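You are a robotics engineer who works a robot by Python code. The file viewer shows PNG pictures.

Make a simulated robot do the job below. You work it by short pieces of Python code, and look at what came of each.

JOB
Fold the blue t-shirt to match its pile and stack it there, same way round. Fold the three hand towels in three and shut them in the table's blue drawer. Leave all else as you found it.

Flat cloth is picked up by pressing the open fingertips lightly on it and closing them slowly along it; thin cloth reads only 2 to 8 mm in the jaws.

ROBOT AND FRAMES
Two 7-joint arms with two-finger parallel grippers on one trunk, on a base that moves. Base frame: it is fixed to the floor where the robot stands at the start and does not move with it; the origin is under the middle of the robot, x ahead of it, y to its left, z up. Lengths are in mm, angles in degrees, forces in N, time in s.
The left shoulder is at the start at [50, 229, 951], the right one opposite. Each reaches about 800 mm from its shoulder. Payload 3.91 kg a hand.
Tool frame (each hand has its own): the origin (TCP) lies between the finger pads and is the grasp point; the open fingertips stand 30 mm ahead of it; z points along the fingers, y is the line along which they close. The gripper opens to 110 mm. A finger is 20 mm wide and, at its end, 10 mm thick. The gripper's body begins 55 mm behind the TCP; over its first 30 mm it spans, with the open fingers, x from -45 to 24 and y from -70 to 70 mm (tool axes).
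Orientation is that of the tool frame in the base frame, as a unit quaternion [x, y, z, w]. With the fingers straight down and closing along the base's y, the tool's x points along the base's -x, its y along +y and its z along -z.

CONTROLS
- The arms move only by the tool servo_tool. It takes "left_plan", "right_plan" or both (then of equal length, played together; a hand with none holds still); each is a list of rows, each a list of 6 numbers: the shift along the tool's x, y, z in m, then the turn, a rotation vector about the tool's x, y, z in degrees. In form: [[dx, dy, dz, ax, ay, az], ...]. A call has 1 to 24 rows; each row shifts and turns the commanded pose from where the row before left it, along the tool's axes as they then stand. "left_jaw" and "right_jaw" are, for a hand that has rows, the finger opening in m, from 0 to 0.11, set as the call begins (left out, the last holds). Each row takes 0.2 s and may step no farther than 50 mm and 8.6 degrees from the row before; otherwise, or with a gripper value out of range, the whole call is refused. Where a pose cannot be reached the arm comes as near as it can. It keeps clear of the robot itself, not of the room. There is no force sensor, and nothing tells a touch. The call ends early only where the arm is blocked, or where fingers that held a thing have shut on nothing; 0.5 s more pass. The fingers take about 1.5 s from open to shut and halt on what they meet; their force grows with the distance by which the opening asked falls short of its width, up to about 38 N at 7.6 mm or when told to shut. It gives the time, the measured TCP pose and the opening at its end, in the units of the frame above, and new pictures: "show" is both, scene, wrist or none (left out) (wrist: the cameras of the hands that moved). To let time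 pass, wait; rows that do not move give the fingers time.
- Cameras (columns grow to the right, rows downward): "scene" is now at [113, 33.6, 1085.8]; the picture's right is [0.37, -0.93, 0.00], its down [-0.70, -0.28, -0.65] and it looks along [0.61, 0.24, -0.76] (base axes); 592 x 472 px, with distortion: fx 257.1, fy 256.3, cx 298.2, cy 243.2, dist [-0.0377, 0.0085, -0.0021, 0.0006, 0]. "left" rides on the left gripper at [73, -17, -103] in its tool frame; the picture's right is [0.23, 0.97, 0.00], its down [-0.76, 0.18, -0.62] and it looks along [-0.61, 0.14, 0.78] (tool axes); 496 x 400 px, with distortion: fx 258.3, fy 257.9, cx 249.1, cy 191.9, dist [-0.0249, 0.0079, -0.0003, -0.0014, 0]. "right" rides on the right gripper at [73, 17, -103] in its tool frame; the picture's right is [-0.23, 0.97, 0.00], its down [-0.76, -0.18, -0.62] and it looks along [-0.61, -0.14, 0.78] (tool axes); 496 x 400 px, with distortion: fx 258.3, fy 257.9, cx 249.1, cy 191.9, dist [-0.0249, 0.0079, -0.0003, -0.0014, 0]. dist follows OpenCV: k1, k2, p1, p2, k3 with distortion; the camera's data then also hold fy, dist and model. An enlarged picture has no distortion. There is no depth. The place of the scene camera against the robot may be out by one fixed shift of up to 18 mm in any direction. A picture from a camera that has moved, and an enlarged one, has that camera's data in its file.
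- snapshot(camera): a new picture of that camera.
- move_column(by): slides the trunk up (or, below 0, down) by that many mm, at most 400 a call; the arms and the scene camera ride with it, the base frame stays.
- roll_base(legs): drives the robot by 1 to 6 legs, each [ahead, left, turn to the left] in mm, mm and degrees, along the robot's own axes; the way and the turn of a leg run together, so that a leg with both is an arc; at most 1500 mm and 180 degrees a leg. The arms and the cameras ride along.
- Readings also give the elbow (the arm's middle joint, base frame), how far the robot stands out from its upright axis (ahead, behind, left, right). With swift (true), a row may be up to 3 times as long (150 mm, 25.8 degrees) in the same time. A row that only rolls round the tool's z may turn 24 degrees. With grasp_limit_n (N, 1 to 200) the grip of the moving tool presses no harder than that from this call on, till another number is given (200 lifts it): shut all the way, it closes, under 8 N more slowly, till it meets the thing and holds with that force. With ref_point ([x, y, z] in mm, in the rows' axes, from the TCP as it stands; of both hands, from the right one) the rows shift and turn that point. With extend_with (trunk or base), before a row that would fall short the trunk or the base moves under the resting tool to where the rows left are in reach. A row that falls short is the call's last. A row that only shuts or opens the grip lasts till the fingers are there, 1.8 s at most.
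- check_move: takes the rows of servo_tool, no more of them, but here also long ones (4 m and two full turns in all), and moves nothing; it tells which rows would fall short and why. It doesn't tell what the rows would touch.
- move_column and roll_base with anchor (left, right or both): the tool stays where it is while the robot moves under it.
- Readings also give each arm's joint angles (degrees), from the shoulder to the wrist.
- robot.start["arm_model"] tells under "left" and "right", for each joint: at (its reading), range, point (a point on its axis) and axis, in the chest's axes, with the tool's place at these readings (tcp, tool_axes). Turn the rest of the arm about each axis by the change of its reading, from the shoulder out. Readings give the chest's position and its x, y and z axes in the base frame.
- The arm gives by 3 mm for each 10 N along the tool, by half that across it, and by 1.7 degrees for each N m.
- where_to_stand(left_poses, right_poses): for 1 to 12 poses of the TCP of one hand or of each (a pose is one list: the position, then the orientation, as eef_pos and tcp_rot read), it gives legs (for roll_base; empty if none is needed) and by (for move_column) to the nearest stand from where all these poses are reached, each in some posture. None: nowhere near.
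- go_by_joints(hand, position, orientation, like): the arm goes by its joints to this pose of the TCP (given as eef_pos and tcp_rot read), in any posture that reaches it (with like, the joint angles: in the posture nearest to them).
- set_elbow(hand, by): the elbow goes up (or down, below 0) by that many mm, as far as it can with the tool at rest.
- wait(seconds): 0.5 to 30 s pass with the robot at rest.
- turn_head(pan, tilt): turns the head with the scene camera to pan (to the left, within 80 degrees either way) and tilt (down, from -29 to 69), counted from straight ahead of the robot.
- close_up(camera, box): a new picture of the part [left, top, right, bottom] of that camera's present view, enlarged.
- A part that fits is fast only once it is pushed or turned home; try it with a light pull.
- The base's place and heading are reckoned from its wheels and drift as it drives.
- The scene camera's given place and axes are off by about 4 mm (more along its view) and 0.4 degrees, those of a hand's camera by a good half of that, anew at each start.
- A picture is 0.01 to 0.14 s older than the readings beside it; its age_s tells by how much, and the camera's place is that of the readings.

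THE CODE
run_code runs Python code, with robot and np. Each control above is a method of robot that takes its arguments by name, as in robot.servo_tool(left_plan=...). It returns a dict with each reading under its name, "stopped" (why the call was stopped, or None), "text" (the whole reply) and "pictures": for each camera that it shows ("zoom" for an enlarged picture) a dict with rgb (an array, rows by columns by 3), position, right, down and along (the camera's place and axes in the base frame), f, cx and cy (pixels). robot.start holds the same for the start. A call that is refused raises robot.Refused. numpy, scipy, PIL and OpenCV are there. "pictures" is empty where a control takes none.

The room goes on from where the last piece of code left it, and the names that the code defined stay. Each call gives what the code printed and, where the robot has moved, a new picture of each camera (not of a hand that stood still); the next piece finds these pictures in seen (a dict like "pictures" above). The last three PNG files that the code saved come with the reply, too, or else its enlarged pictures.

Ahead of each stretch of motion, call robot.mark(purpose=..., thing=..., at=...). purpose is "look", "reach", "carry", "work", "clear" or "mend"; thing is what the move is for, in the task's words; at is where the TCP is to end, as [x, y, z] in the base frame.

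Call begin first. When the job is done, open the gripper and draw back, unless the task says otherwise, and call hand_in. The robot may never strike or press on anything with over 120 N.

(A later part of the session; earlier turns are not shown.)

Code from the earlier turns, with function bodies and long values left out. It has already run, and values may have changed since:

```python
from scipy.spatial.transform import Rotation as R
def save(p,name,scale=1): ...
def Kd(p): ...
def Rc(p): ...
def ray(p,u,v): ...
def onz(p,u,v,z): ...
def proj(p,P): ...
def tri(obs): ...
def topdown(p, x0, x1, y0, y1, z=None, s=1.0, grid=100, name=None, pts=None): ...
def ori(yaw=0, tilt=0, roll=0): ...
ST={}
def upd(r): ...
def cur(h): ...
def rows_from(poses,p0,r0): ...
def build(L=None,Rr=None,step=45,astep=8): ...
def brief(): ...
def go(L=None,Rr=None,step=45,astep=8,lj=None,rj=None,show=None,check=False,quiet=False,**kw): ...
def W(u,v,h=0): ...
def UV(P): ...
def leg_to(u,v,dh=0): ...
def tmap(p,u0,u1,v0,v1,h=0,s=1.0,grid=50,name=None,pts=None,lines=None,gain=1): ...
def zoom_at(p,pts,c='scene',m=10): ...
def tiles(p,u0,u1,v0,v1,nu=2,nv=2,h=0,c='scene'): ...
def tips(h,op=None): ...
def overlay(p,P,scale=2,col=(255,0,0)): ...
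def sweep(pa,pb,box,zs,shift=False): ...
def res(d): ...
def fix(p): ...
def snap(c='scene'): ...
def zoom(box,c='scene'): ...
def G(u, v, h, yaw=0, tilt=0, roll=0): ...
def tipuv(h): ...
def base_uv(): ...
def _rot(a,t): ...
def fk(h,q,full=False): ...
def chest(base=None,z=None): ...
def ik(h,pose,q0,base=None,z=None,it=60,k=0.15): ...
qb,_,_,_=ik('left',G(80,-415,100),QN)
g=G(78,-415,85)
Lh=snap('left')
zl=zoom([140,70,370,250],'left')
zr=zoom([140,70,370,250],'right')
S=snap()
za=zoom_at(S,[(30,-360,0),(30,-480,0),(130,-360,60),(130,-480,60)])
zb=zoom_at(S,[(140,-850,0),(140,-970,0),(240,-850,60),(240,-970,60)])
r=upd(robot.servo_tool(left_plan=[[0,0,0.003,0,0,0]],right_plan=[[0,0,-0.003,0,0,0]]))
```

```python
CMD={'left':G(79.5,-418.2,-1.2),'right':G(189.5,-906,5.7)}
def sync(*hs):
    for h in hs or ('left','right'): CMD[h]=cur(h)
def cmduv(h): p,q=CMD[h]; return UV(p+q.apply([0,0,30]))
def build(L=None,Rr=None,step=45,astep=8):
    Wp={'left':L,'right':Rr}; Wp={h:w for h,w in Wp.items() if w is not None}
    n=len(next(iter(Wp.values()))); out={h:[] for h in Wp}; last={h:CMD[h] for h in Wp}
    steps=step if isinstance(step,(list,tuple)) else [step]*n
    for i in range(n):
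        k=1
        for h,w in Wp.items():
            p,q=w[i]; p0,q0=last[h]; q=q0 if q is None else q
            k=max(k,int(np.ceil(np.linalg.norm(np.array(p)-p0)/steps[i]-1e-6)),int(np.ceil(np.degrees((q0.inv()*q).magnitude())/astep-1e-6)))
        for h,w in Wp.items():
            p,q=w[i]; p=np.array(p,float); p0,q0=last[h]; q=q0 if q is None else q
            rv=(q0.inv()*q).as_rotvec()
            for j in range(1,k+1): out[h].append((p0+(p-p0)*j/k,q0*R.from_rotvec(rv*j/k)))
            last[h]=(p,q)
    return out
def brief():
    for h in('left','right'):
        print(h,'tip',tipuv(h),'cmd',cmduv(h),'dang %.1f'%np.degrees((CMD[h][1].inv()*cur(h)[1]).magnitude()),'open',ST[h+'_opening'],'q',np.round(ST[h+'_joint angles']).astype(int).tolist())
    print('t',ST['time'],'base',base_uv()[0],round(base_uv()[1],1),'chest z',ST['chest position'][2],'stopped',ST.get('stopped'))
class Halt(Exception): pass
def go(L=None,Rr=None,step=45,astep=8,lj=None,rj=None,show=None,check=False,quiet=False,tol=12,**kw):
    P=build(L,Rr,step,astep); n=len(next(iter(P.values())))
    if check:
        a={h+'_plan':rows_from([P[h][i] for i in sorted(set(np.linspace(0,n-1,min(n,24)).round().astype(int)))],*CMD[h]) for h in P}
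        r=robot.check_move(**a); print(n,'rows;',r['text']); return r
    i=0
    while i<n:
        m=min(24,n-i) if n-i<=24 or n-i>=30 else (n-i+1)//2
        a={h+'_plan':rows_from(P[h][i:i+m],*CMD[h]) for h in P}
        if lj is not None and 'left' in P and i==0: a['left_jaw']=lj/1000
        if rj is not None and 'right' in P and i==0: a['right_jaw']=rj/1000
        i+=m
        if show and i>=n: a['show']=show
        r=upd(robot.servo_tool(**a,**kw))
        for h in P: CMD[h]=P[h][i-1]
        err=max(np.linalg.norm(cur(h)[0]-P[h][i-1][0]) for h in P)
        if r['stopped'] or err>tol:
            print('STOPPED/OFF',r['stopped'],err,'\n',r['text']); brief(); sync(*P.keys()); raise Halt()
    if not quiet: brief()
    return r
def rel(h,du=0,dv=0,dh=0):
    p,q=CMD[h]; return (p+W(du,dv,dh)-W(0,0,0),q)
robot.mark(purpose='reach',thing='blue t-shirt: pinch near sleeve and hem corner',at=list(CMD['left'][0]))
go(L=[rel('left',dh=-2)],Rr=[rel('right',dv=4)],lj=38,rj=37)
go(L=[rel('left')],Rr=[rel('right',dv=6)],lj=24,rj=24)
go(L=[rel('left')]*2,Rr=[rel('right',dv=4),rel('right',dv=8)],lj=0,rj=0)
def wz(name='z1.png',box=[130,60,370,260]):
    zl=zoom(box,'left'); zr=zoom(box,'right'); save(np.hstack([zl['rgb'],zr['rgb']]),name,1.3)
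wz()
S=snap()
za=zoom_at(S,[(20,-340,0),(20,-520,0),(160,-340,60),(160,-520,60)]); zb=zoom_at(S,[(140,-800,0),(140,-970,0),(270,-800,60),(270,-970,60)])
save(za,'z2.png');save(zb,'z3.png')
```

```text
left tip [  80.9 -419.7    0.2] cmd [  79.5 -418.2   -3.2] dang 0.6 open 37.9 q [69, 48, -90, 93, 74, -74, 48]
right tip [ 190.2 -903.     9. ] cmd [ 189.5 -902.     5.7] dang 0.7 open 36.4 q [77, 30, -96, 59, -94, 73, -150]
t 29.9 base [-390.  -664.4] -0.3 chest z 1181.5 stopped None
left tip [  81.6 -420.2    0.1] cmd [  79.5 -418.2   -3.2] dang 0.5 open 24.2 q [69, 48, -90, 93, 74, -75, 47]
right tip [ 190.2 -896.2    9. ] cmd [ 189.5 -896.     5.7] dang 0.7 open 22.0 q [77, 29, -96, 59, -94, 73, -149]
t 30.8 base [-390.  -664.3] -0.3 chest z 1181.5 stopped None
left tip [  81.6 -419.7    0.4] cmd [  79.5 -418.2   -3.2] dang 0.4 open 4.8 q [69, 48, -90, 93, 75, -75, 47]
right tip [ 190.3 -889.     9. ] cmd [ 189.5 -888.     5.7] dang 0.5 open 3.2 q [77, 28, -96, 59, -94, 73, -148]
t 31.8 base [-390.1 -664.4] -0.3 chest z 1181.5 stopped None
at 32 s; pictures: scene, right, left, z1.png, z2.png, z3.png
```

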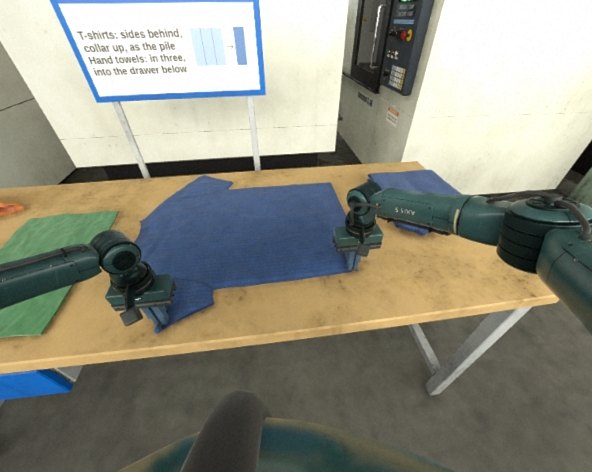

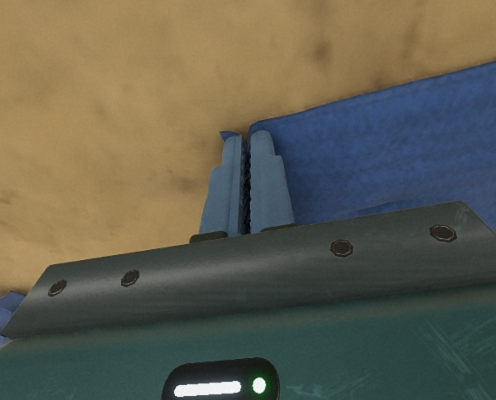

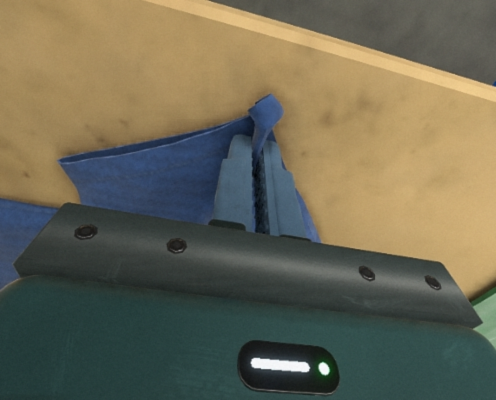

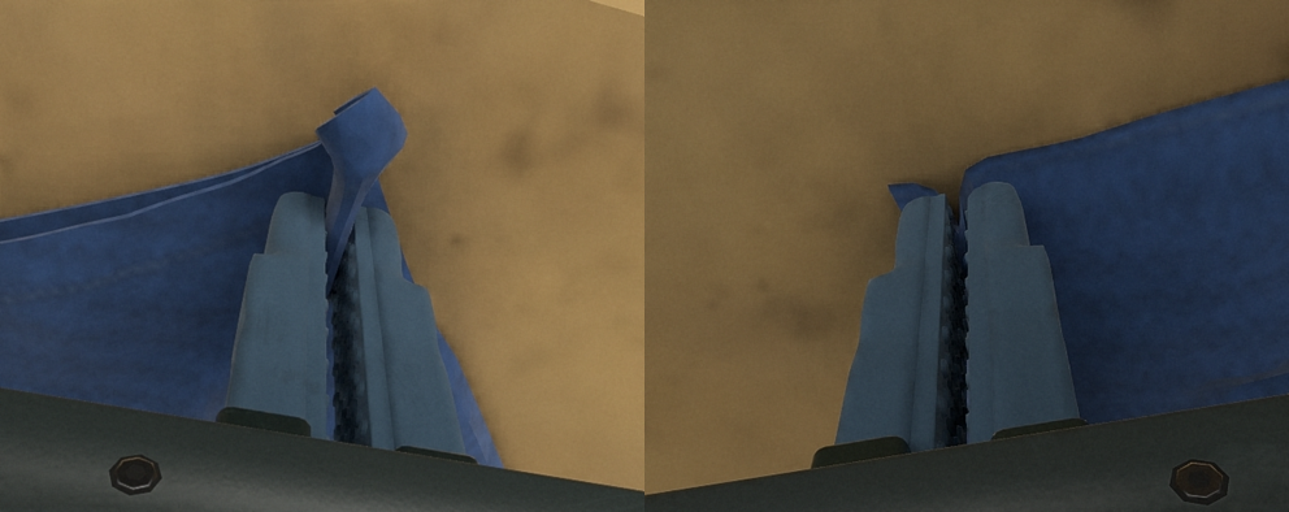

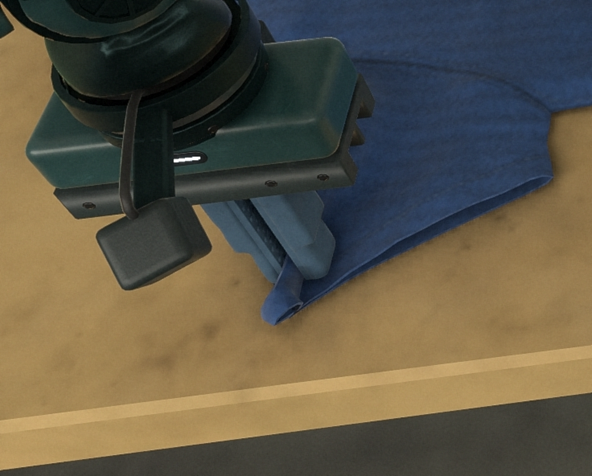

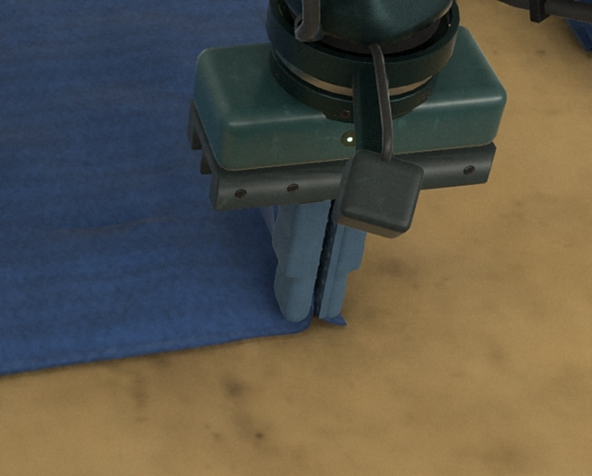

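```python
brief()
Lw=[G(76,-418,22),G(-165,-418,35,tilt=-20)]; Rw=[G(187,-890,26),G(-54,-890,32,tilt=-20)]
go(L=Lw,Rr=Rw,step=[10,25],check=True)
robot.mark(purpose='work',thing='blue t-shirt: draw it nearer for folding',at=list(Lw[-1][0]))
go(L=Lw,Rr=Rw,step=[10,25])
S=snap(); T=tiles(S,-100,700,-1000,-200,2,3)
tmap(T,-200,750,-1050,-150,h=3,s=1.2,name='t.png',gain=1.2);
```

```text
left tip [  81.6 -419.7    0.4] cmd [  79.5 -418.2   -3.2] dang 0.4 open 4.8 q [69, 48, -90, 93, 75, -75, 47]
right tip [ 190.3 -889.     9. ] cmd [ 189.5 -888.     5.7] dang 0.5 open 3.2 q [77, 28, -96, 59, -94, 73, -148]
t 31.8 base [-390.1 -664.4] -0.3 chest z 1181.5 stopped None
13 rows; every row is in reach
left tip [-164.8 -418.3   34.3] cmd [-165. -418.   35.] dang 0.4 open 4.8 q [63, 68, -93, 132, 81, -85, 65]
right tip [ -54.9 -890.5   30.6] cmd [ -54. -890.   32.] dang 0.4 open 3.2 q [77, 52, -101, 109, -88, 84, -124]
t 34.8 base [-390.1 -664.3] -0.3 chest z 1180.6 stopped None
at 37 s; pictures: scene, right, left, t.png
```

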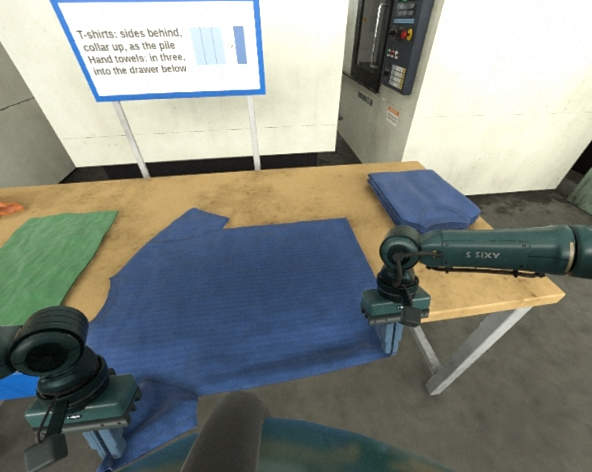

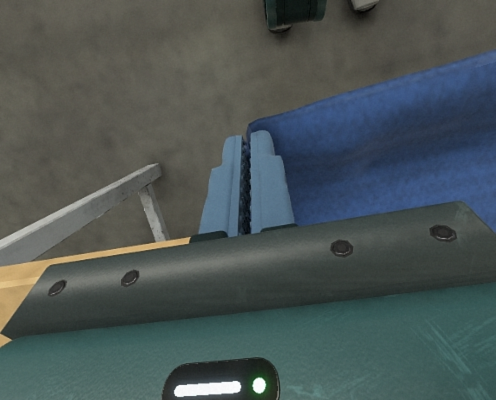

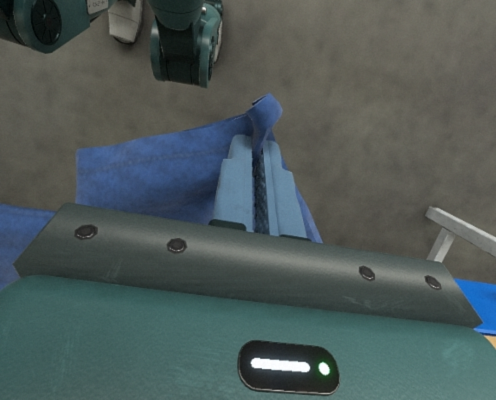

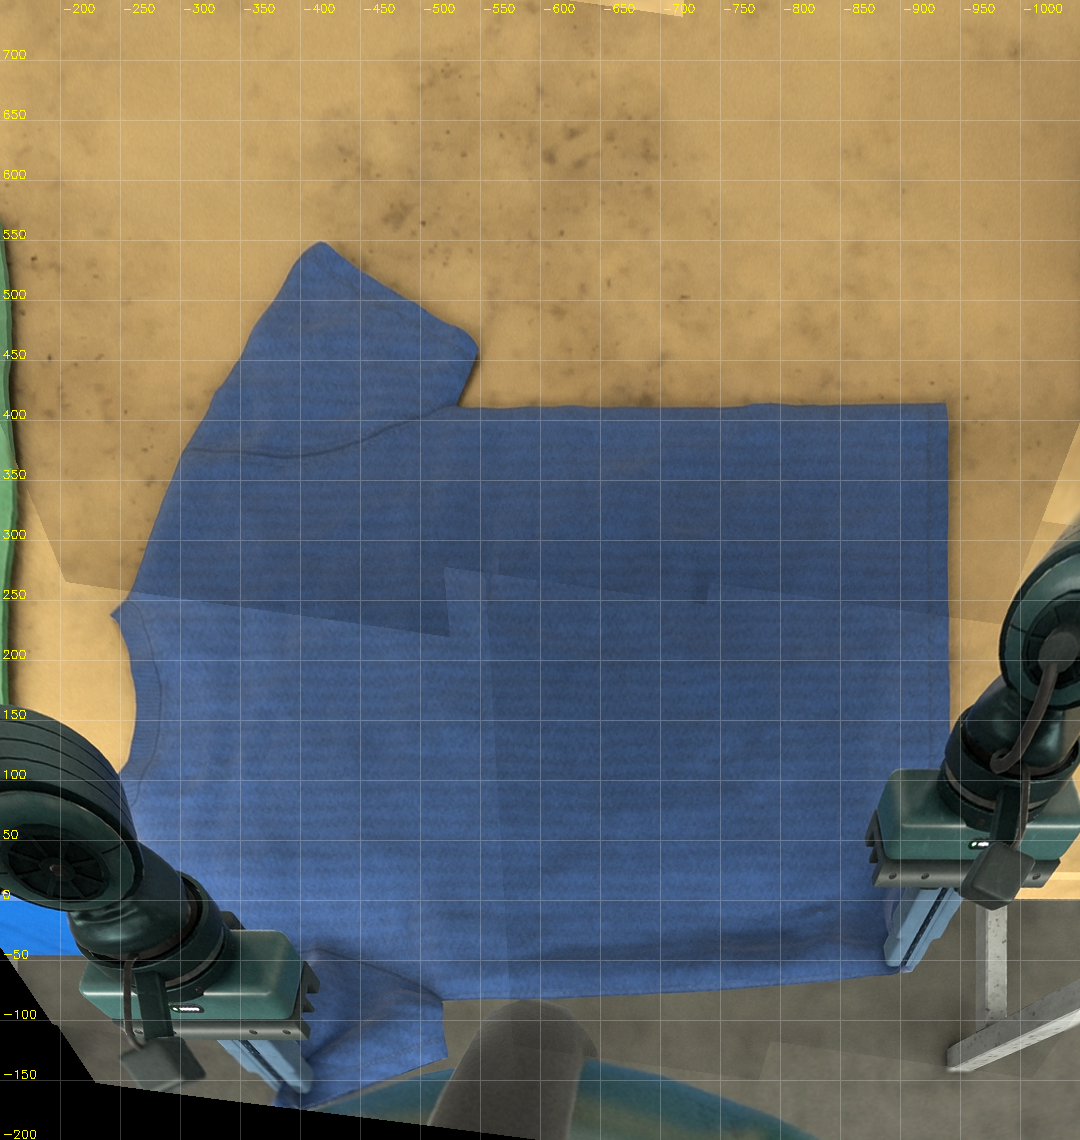

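```python
def P7(g): return [float(x) for x in list(g[0])+list(g[1].as_quat())]
for u in (440,480,500,520,540,560,600):
    r=robot.where_to_stand(left_poses=[P7(G(u,-418,0))],right_poses=[P7(G(400,-890,0))]); print(u,r['text'].replace('\n',' '))
z=zoom([0,0,260,130],'left'); save(z,'z1.png',2)
for h,pose,base in [('left',G(100,-418,165,tilt=-28),None),('left',G(100,-418,165,tilt=-28),(-150,-664)),('left',G(210,-418,25,tilt=-50),(-150,-664)),('left',G(505,-418,0,tilt=10),(-150,-664)),('left',G(505,-418,0,tilt=0),(-150,-664)),
   ('right',G(60,-890,80,tilt=-28),(-150,-664)),('right',G(110,-890,25,tilt=-50),(-150,-664))]:
    q,e,a,el=ik(h,pose,ST[h+'_joint angles'],base); print(h,UV(pose[0]),q.round(),round(e,1),round(a,1),el)
```

```text
440 legs: [[225.0, 0.0, 0.0]] by: -100.0
480 legs: [[225.0, 0.0, 0.0], [0.0, 0.0, -15.0]] by: -100.0
500 legs: [[225.0, 0.0, 0.0], [0.0, 0.0, -15.0]] by: -100.0
520 legs: [[225.0, 0.0, 0.0], [0.0, 0.0, -15.0]] by: -200.0
540 legs: None by: None
560 legs: None by: None
600 legs: None by: None
left [ 114.1 -418.   191.5] [  94.   32. -103.   62.  112. -107.   31.] 0.0 0.0 [322.6 377.2  15.4]
left [ 114.1 -418.   191.5] [ 91.  65. -96. 128. 112. -99.  64.] 0.0 0.0 [197.7 502.3  -0.3]
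left [ 233.  -418.    44.3] [  73.   35. -104.   69.  113. -105.   34.] 0.0 0.0 [302.5 391.2 -80.2]
left [ 499.8 -418.    29.5] [ 70.  20. -77.  37.  70. -69.  18.] 0.0 0.0 [331.5 314.6 -99.7]
left [ 505. -418.   30.] [ 74.   3. -78.   3.  78. -74.  -0.] 13.8 0.7 [350.3 225.4 -79.3]
right [  74.1 -890.   106.5] [  74.   63.  -97.  132.  -83.   89. -112.] 0.0 0.0 [ 199.8 -497.4  -45.3]
right [ 133.  -890.    44.3] [  70.   46. -103.   97.  -69.   97. -131.] 0.0 0.0 [ 262.8 -439.4  -83.5]
at 37 s; pictures: scene, z1.png
```

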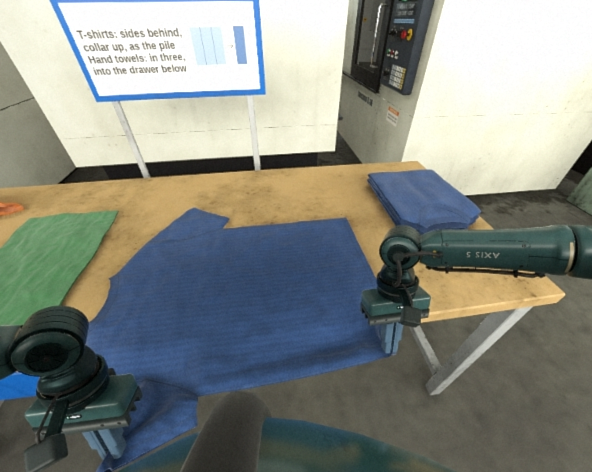

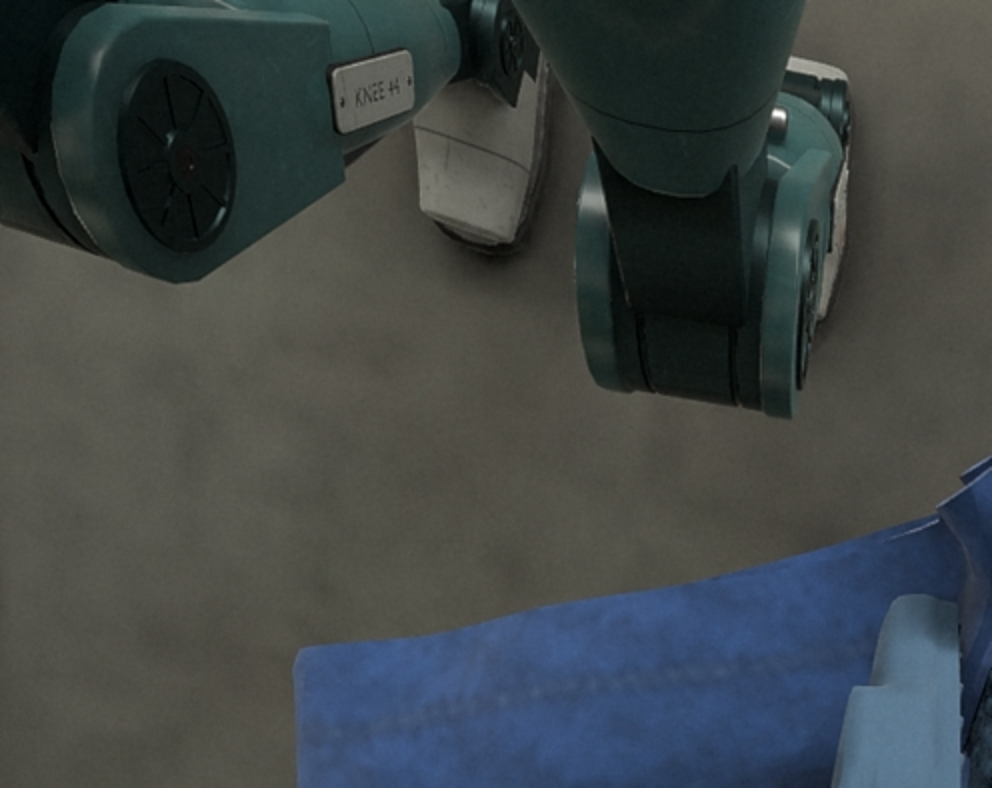

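```python
def arc(uc,hc,r,th): return uc+r*np.cos(np.radians(th)),hc+r*np.sin(np.radians(th))
Lw=[];Rw=[]
for th,t in zip(np.linspace(158,75,8),np.linspace(-21,-28,8)):
    u,h=arc(26,4,180,th); Lw.append(G(u,-418,h,tilt=t))
    u,h=arc(27,12,78,th); Rw.append(G(u,-890,h,tilt=t))
robot.mark(purpose='work',thing='blue t-shirt: fold near side',at=list(Lw[-1][0]))
go(L=Lw,Rr=Rw,step=45)
r=upd(robot.roll_base(legs=[[225,0,0]],anchor='both')); print(r['text'][:200] if r['stopped'] else ''); brief()
S=snap()
```

```text
left tip [  71.3 -417.8  177.8] cmd [  72.6 -418.   177.9] dang 0.2 open 4.8 q [95, 38, -101, 74, 112, -107, 37]
right tip [  46.7 -890.    86. ] cmd [  47.2 -890.    87.3] dang 0.3 open 3.2 q [83, 38, -97, 78, -75, 99, -139]
t 39.6 base [-390.  -664.3] -0.3 chest z 1180.6 stopped None

left tip [  72.5 -418.   177.4] cmd [  72.6 -418.   177.9] dang 0.3 open 4.8 q [97, 67, -100, 132, 115, -98, 65]
right tip [  47.4 -890.1   85.2] cmd [  47.2 -890.    87.3] dang 0.3 open 3.2 q [78, 63, -101, 132, -82, 88, -111]
t 44.8 base [-164.4 -667.7] 0.0 chest z 1181.3 stopped None
at 45 s; pictures: scene, right, left
```

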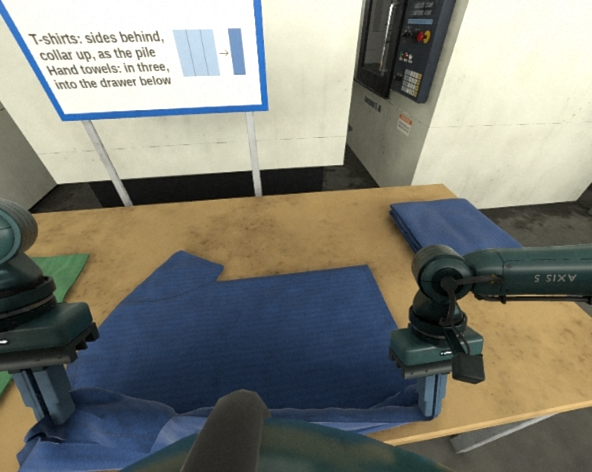

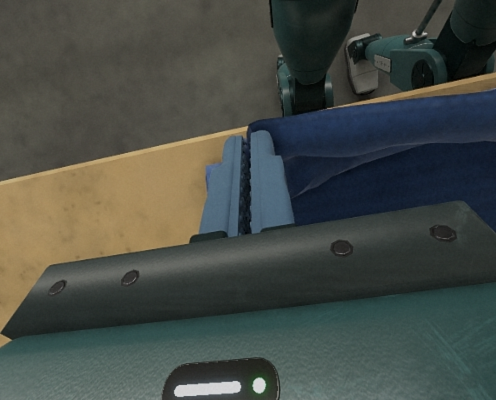

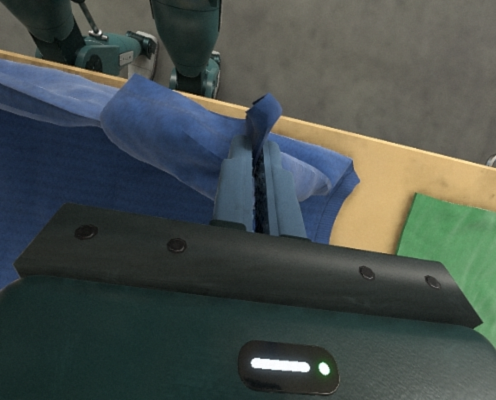

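```python
Lh=snap('left');Rh=snap('right')
tmap(S,-50,650,-1050,-150,h=3,s=1.2,name='t.png',gain=1.3);
wz(box=[0,30,496,300])
```

```text
at 45 s; pictures: t.png, z1.png
```

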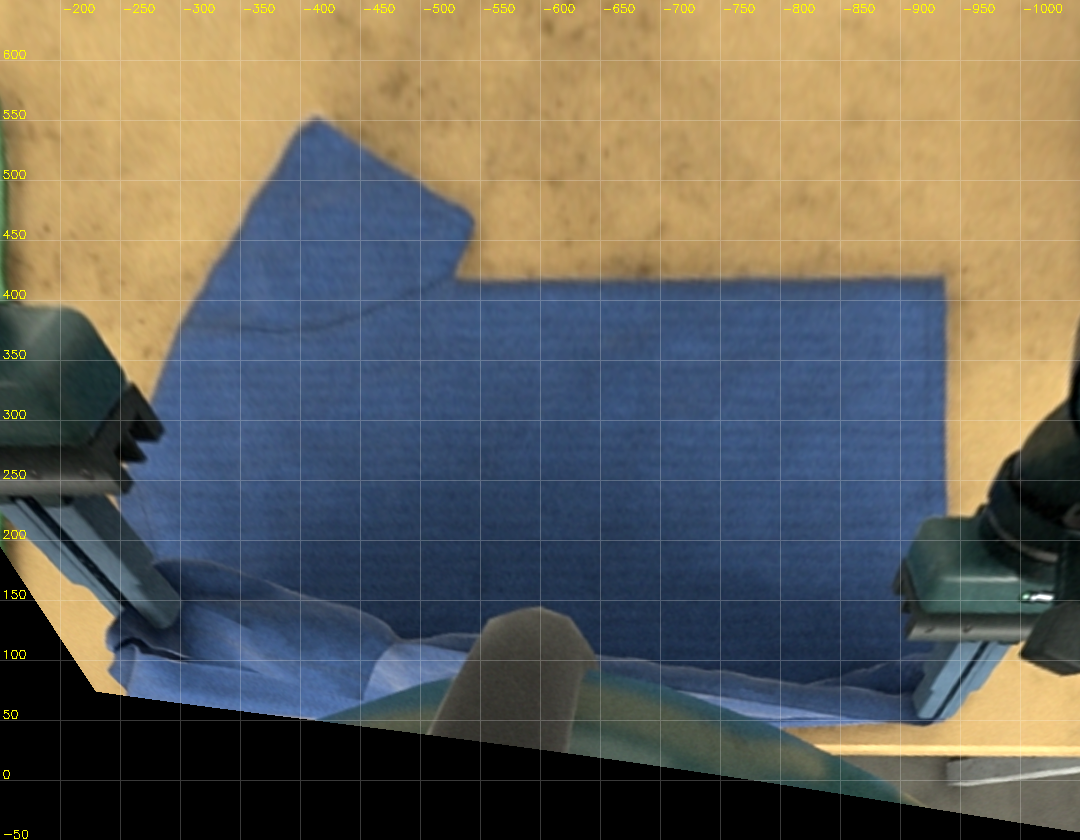

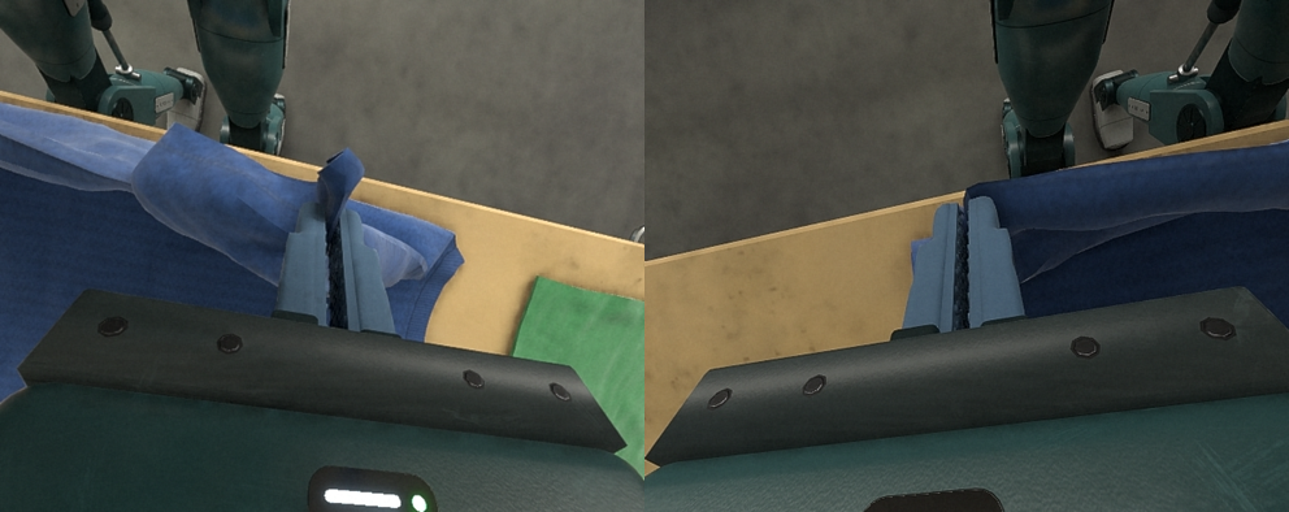

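```python
Lw=[];Rw=[]
for th,t in zip(np.linspace(64,6,7),np.linspace(-31,-50,7)):
    u,h=arc(27,4,182,th); Lw.append(G(u,-418,h,tilt=t))
    u,h=arc(28,12+10*(1-th/64),77,th); Rw.append(G(u,-890,h,tilt=t))
robot.mark(purpose='work',thing='blue t-shirt: fold near side',at=list(Lw[-1][0]))
go(L=Lw,Rr=Rw,step=45)
S=snap();Lh=snap('left');Rh=snap('right')
a=tmap(Lh,-50,350,-650,-200,h=6,s=1.5,gain=1.3); b=tmap(Rh,-50,350,-1050,-650,h=12,s=1.5,gain=1.3)
save(np.hstack([a,b]),'t2.png')
tmap(tiles(S,0,600,-1000,-200,2,2),-50,650,-1050,-150,h=3,s=1.2,name='t.png',gain=1.3);
```

```text
left tip [ 208.8 -418.4   23.7] cmd [ 208. -418.   23.] dang 0.6 open 4.8 q [74, 33, -106, 66, 114, -105, 32]
right tip [ 104.2 -890.4   27. ] cmd [ 104.6 -890.    29.1] dang 0.5 open 3.1 q [70, 45, -102, 95, -69, 98, -131]
t 47.6 base [-164.5 -667.8] 0.0 chest z 1182.7 stopped None
at 48 s; pictures: scene, right, left, t2.png, t.png
```

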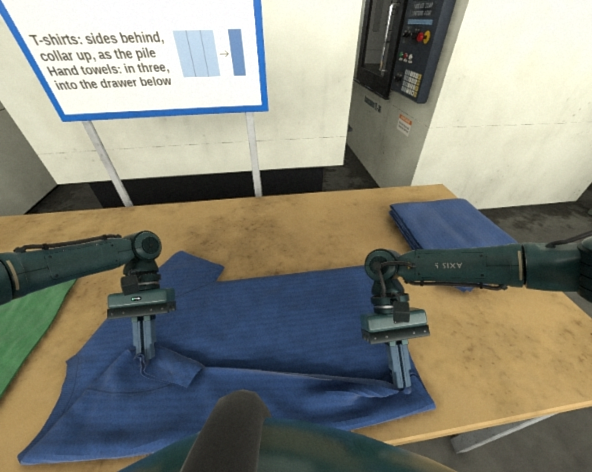

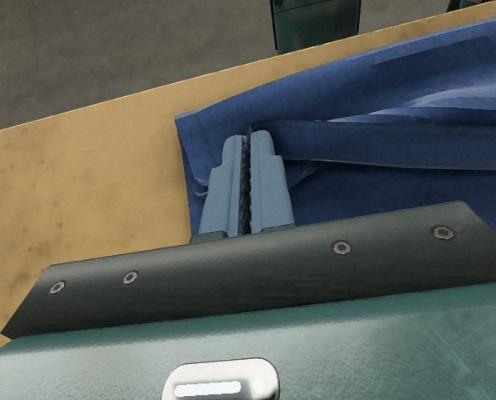

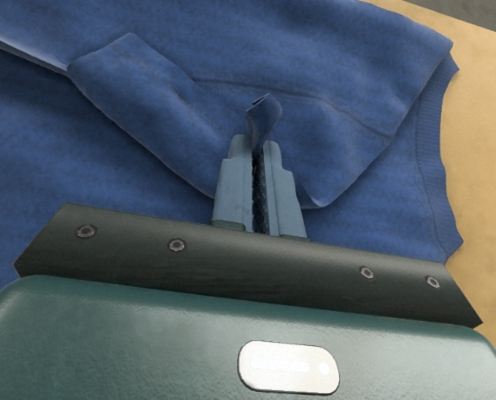

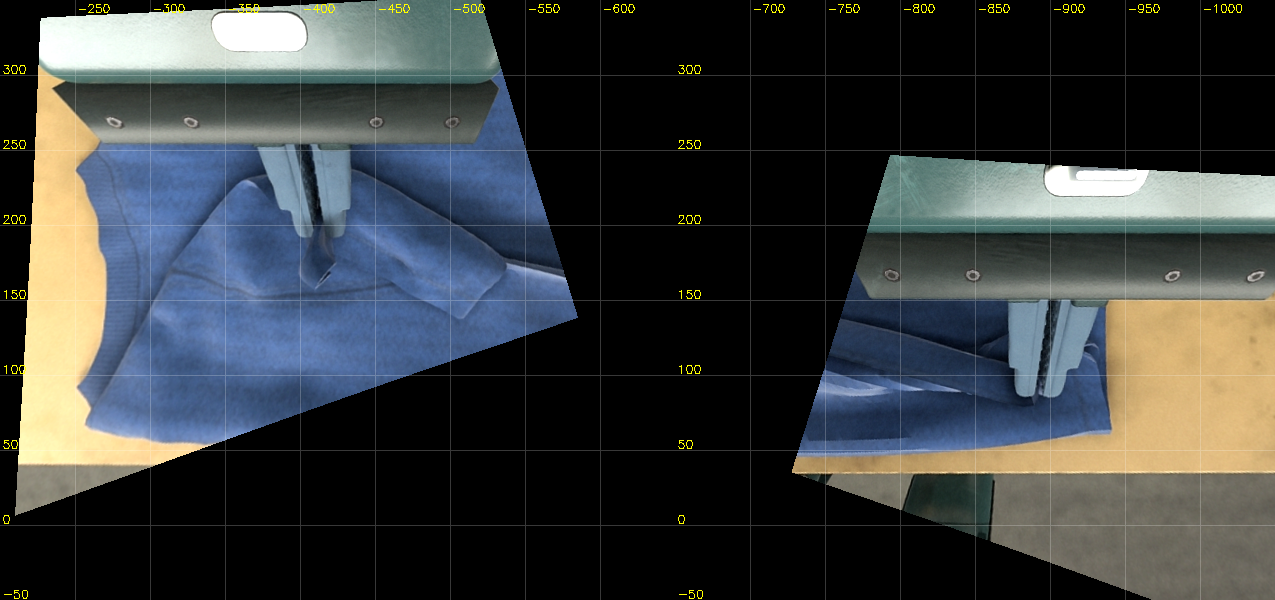

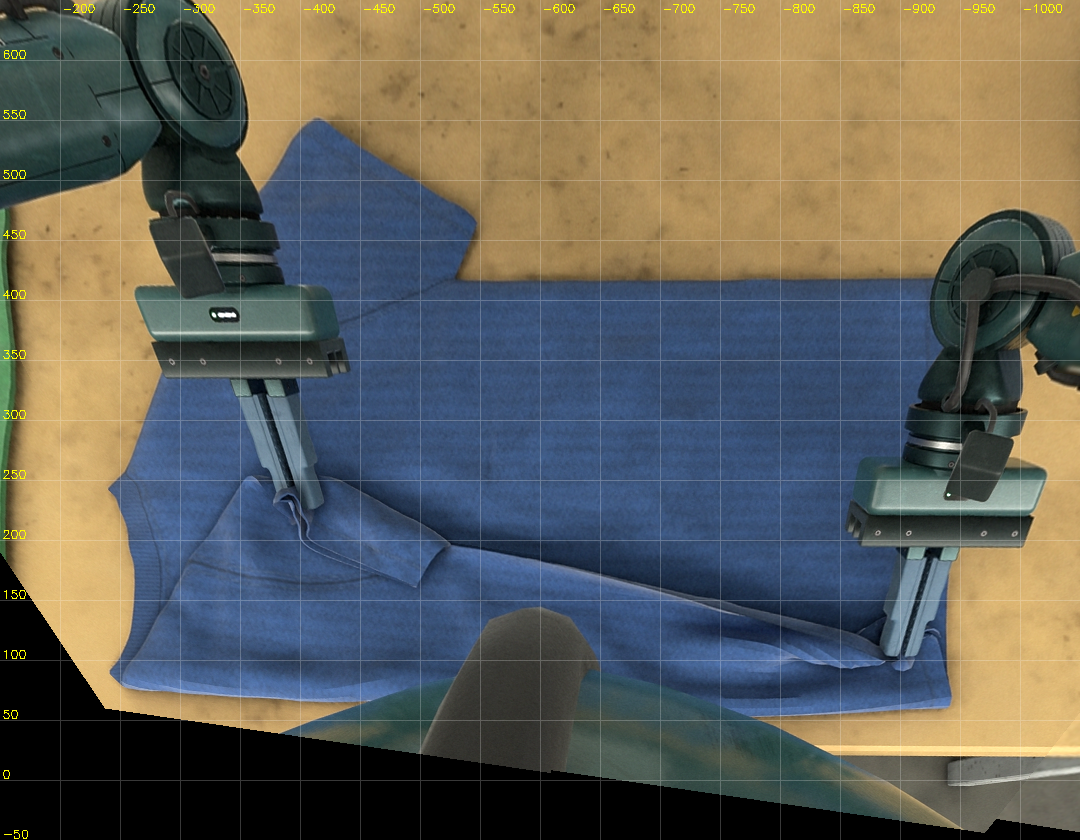

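```python
Lp=[(62,212,-30),(30,185,-27),(0,140,-26),(32,160,-32),(110,100,-45),(200,22,-55)]
Rp=[(58,108,-30),(30,85,-27),(2,58,-26),(30,66,-32),(62,48,-45),(95,27,-55)]
Lw=[G(u,-418,h,tilt=t) for u,h,t in Lp]; Rw=[G(u,-891,h,tilt=t) for u,h,t in Rp]
go(L=Lw,Rr=Rw,step=35,check=True)
robot.mark(purpose='mend',thing='blue t-shirt: set the near fold on its line',at=list(Lw[-1][0]))
go(L=Lw[:4],Rr=Rw[:4],step=[40,25,25,20])
S=snap();Lh=snap('left');Rh=snap('right')
wz(box=[0,30,496,300])
```

```text
22 rows; left hand would fall short: row 12 (row 12: joint 4 at its end (1 is at the shoulder); short by 26.0 mm and 1.0 degrees; another posture of the arm reaches the last pose; with extend_with the robot looks for a place from which the rows are in reach)
STOPPED/OFF None 21.778830109398577 
 time: 50.2
left_eef_pos: [548.8, -412.7, 986.9]
left_tcp_rot: [-0.051, 0.972, -0.01, -0.228]
left_opening: 4.8
left_joint angles: [93.8, 73.6, -100.8, 143.7, 109.7, -94.2, 70.1]
left_elbow: [485.0, -144.0, 1184.9]
left hand out of reach, approached as far as the arm can: row 11 (row 11: joint 4 at its end (1 is at the shoulder); short by 9.0 mm and 0.0 degrees)
right_eef_pos: [593.7, -883.6, 891.2]
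right_tcp_rot: [-0.05, 0.972, -0.013, -0.227]
right_opening: 3.1
right_joint angles: [73.7, 65.7, -103.3, 138.7, -90.5, 84.4, -107.5]
right_elbow: [622.9, -1159.8, 1137.1]
left joints allow a turn about the tool's z of: [240.0, -100.0]
right joints allow a turn about the tool's z of: [280.0, -60.0]
trunk travel left (down, up): [-401.0, 102.0]
robot x, y, heading: [382.4, -681.5, 6.1]
stands out: [330.0, 300.0, 580.0, 560.0]
chest position: [383.8, -678.4, 1182.0]
chest axes: [[0.9947, 0.1029, 0.0], [-0.1029, 0.9947, 0.0001], [0.0, -0.0001, 1.0]]
head pan, tilt: [-8.0, 42.0]
left tip [  16.2 -418.1  161. ] cmd [  32. -418.  160.] dang 5.6 open 4.8 q [94, 74, -101, 144, 110, -94, 70]
right tip [  10.8 -891.2   65.3] cmd [  30. -891.   66.] dang 5.7 open 3.1 q [74, 66, -103, 139, -90, 84, -108]
t 50.2 base [-164.5 -667.8] 0.0 chest z 1182.0 stopped None
Traceback (most recent call last):
  File "code27", line 7, in <module>
    go(L=Lw[:4],Rr=Rw[:4],step=[40,25,25,20])
    ~~^^^^^^^^^^^^^^^^^^^^^^^^^^^^^^^^^^^^^^^
  File "code21", line 43, in go
    print('STOPPED/OFF',r['stopped'],err,'\n',r['text']); brief(); sync(*P.keys()); raise Halt()
                                                                                    ^^^^^^^^^^^^
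Halt
at 50 s; pictures: scene, right, left
```

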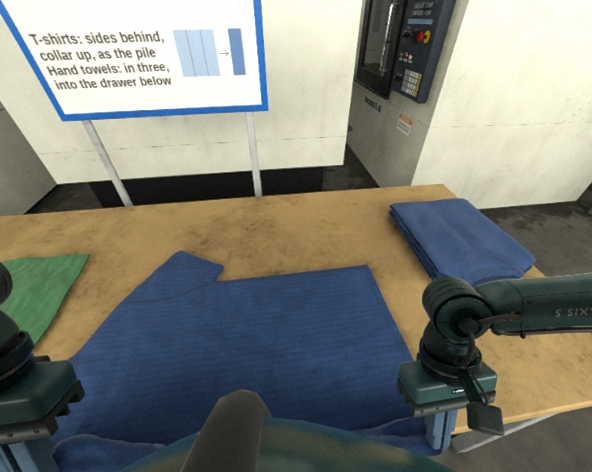

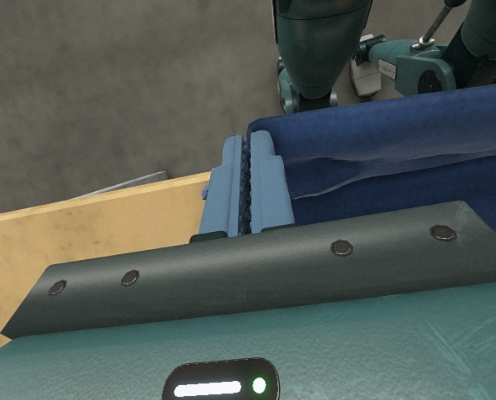

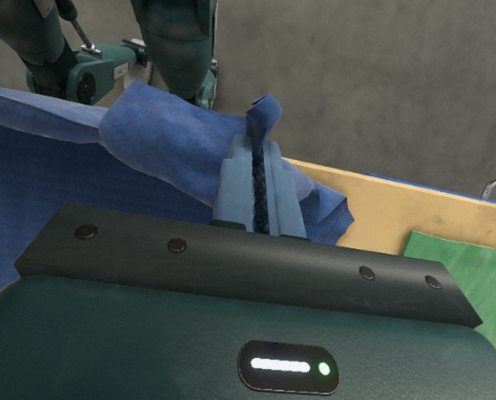

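```python
_go=go
def go(L=None,Rr=None,pre=True,**kw):
    if pre and not kw.get('check') and not kw.get('extend_with') and not kw.get('swift'):
        P=build(L,Rr,kw.get('step',45),kw.get('astep',8)); n=len(next(iter(P.values())))
        a={h+'_plan':rows_from([P[h][i] for i in sorted(set(np.linspace(0,n-1,min(n,24)).round().astype(int)))],*CMD[h]) for h in P}
        r=robot.check_move(**a)
        if 'every row is in reach' not in r['text']:
            print('PRECHECK',n,r['text']); raise Halt()
    return _go(L,Rr,**kw)
Lp=[(45,152,-33),(125,85,-46)]
Rp=[(28,66,-33),(62,48,-46)]
Lw=[G(u,-418,h,tilt=t) for u,h,t in Lp]; Rw=[G(u,-891,h,tilt=t) for u,h,t in Rp]
robot.mark(purpose='work',thing='blue t-shirt: fold near side',at=list(G(198,-418,22,tilt=-55)[0]))
go(L=Lw,Rr=Rw,step=25)
S=snap();Lh=snap('left');Rh=snap('right')
a=tmap(Lh,-50,350,-650,-200,h=6,s=1.5,gain=1.3); b=tmap(Rh,-50,350,-1050,-650,h=12,s=1.5,gain=1.3)
save(np.hstack([a,b]),'t2.png')
tmap(tiles(S,0,600,-1000,-200,2,2),-50,650,-1050,-150,h=3,s=1.2,name='t.png',gain=1.3);
```

```text
left tip [ 124.4 -418.2   85.1] cmd [ 125. -418.   85.] dang 0.2 open 4.8 q [83, 51, -107, 101, 116, -99, 48]
right tip [  61.9 -890.5   47.7] cmd [  62. -891.   48.] dang 0.3 open 3.1 q [73, 52, -104, 111, -71, 93, -124]
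t 52.8 base [-164.5 -667.8] 0.0 chest z 1180.8 stopped None
at 53 s; pictures: scene, right, left, t2.png, t.png
```

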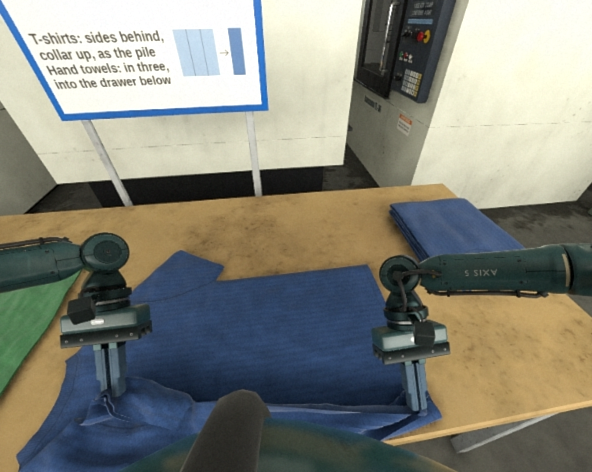

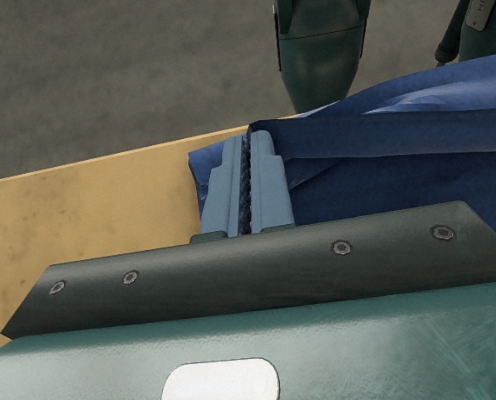

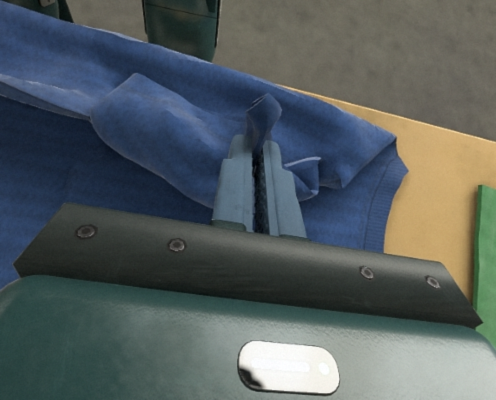

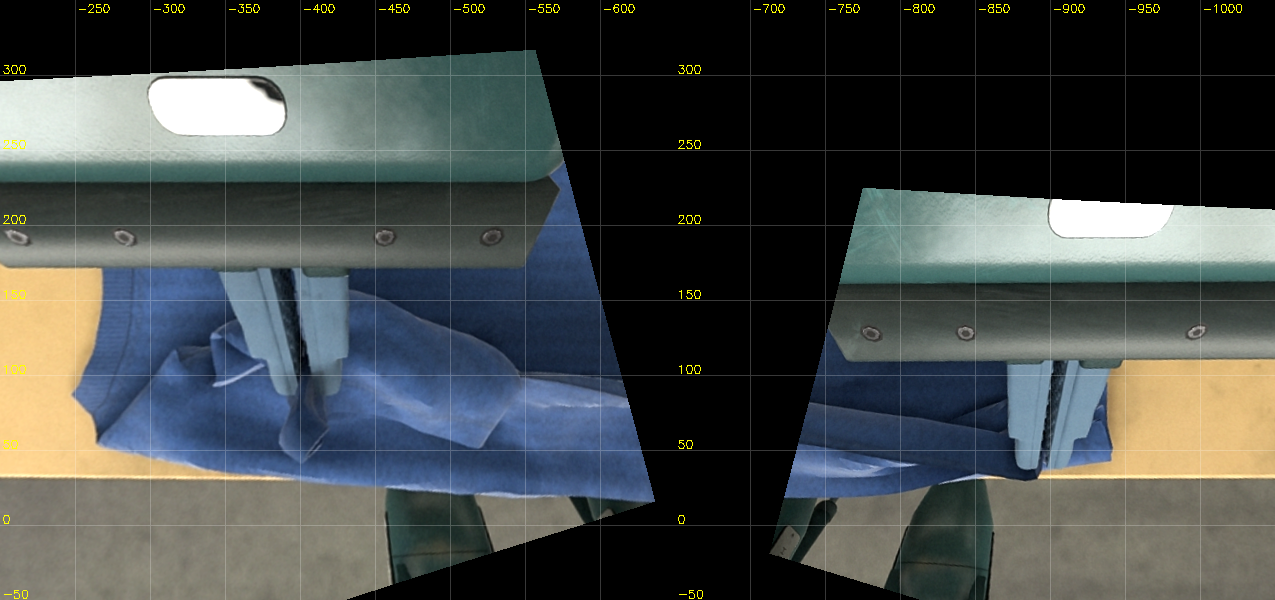

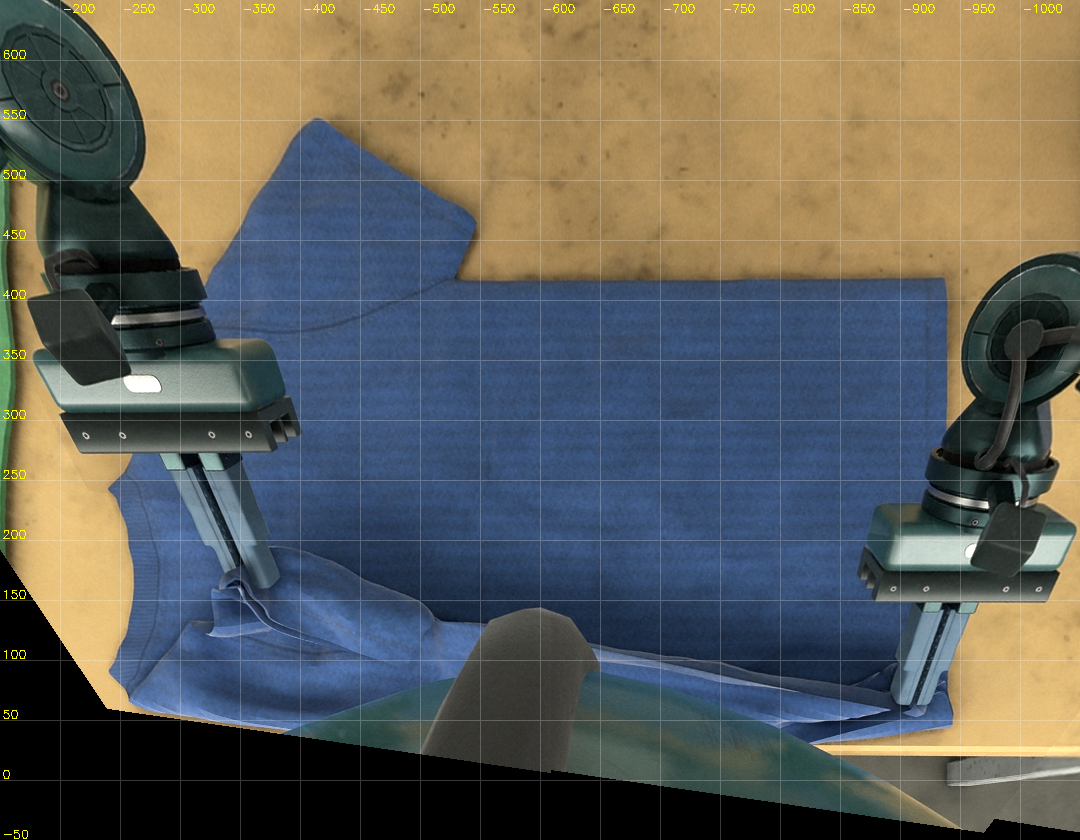

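```python
Lw=[G(190,-414,30,tilt=-55),G(214,-412,22,tilt=-56)]; Rw=[G(90,-889,30,tilt=-55),G(106,-888,27,tilt=-56)]
go(L=Lw,Rr=Rw,step=25)
def look3(u0=-50,u1=650,v0=-1050,v1=-150,s=1.2,h=3):
    global S,Lh,Rh
    S=snap();Lh=snap('left');Rh=snap('right')
    tmap(tiles(S,max(u0,0),u1,v0,v1,2,2),u0,u1,v0,v1,h=h,s=s,name='t.png',gain=1.3)
look3()
a=tmap(Lh,-50,350,-650,-200,h=6,s=1.5,gain=1.3); b=tmap(Rh,-50,350,-1050,-650,h=12,s=1.5,gain=1.3)
save(np.hstack([a,b]),'t2.png')
```

```text
left tip [ 213.6 -412.3   21.7] cmd [ 214. -412.   22.] dang 0.3 open 4.8 q [73, 28, -107, 54, 117, -111, 26]
right tip [ 106.5 -887.4   26.7] cmd [ 106. -888.   27.] dang 0.2 open 3.2 q [69, 42, -103, 89, -65, 101, -134]
t 54.9 base [-164.5 -667.8] 0.0 chest z 1180.8 stopped None
at 55 s; pictures: scene, right, left, t.png, t2.png
```

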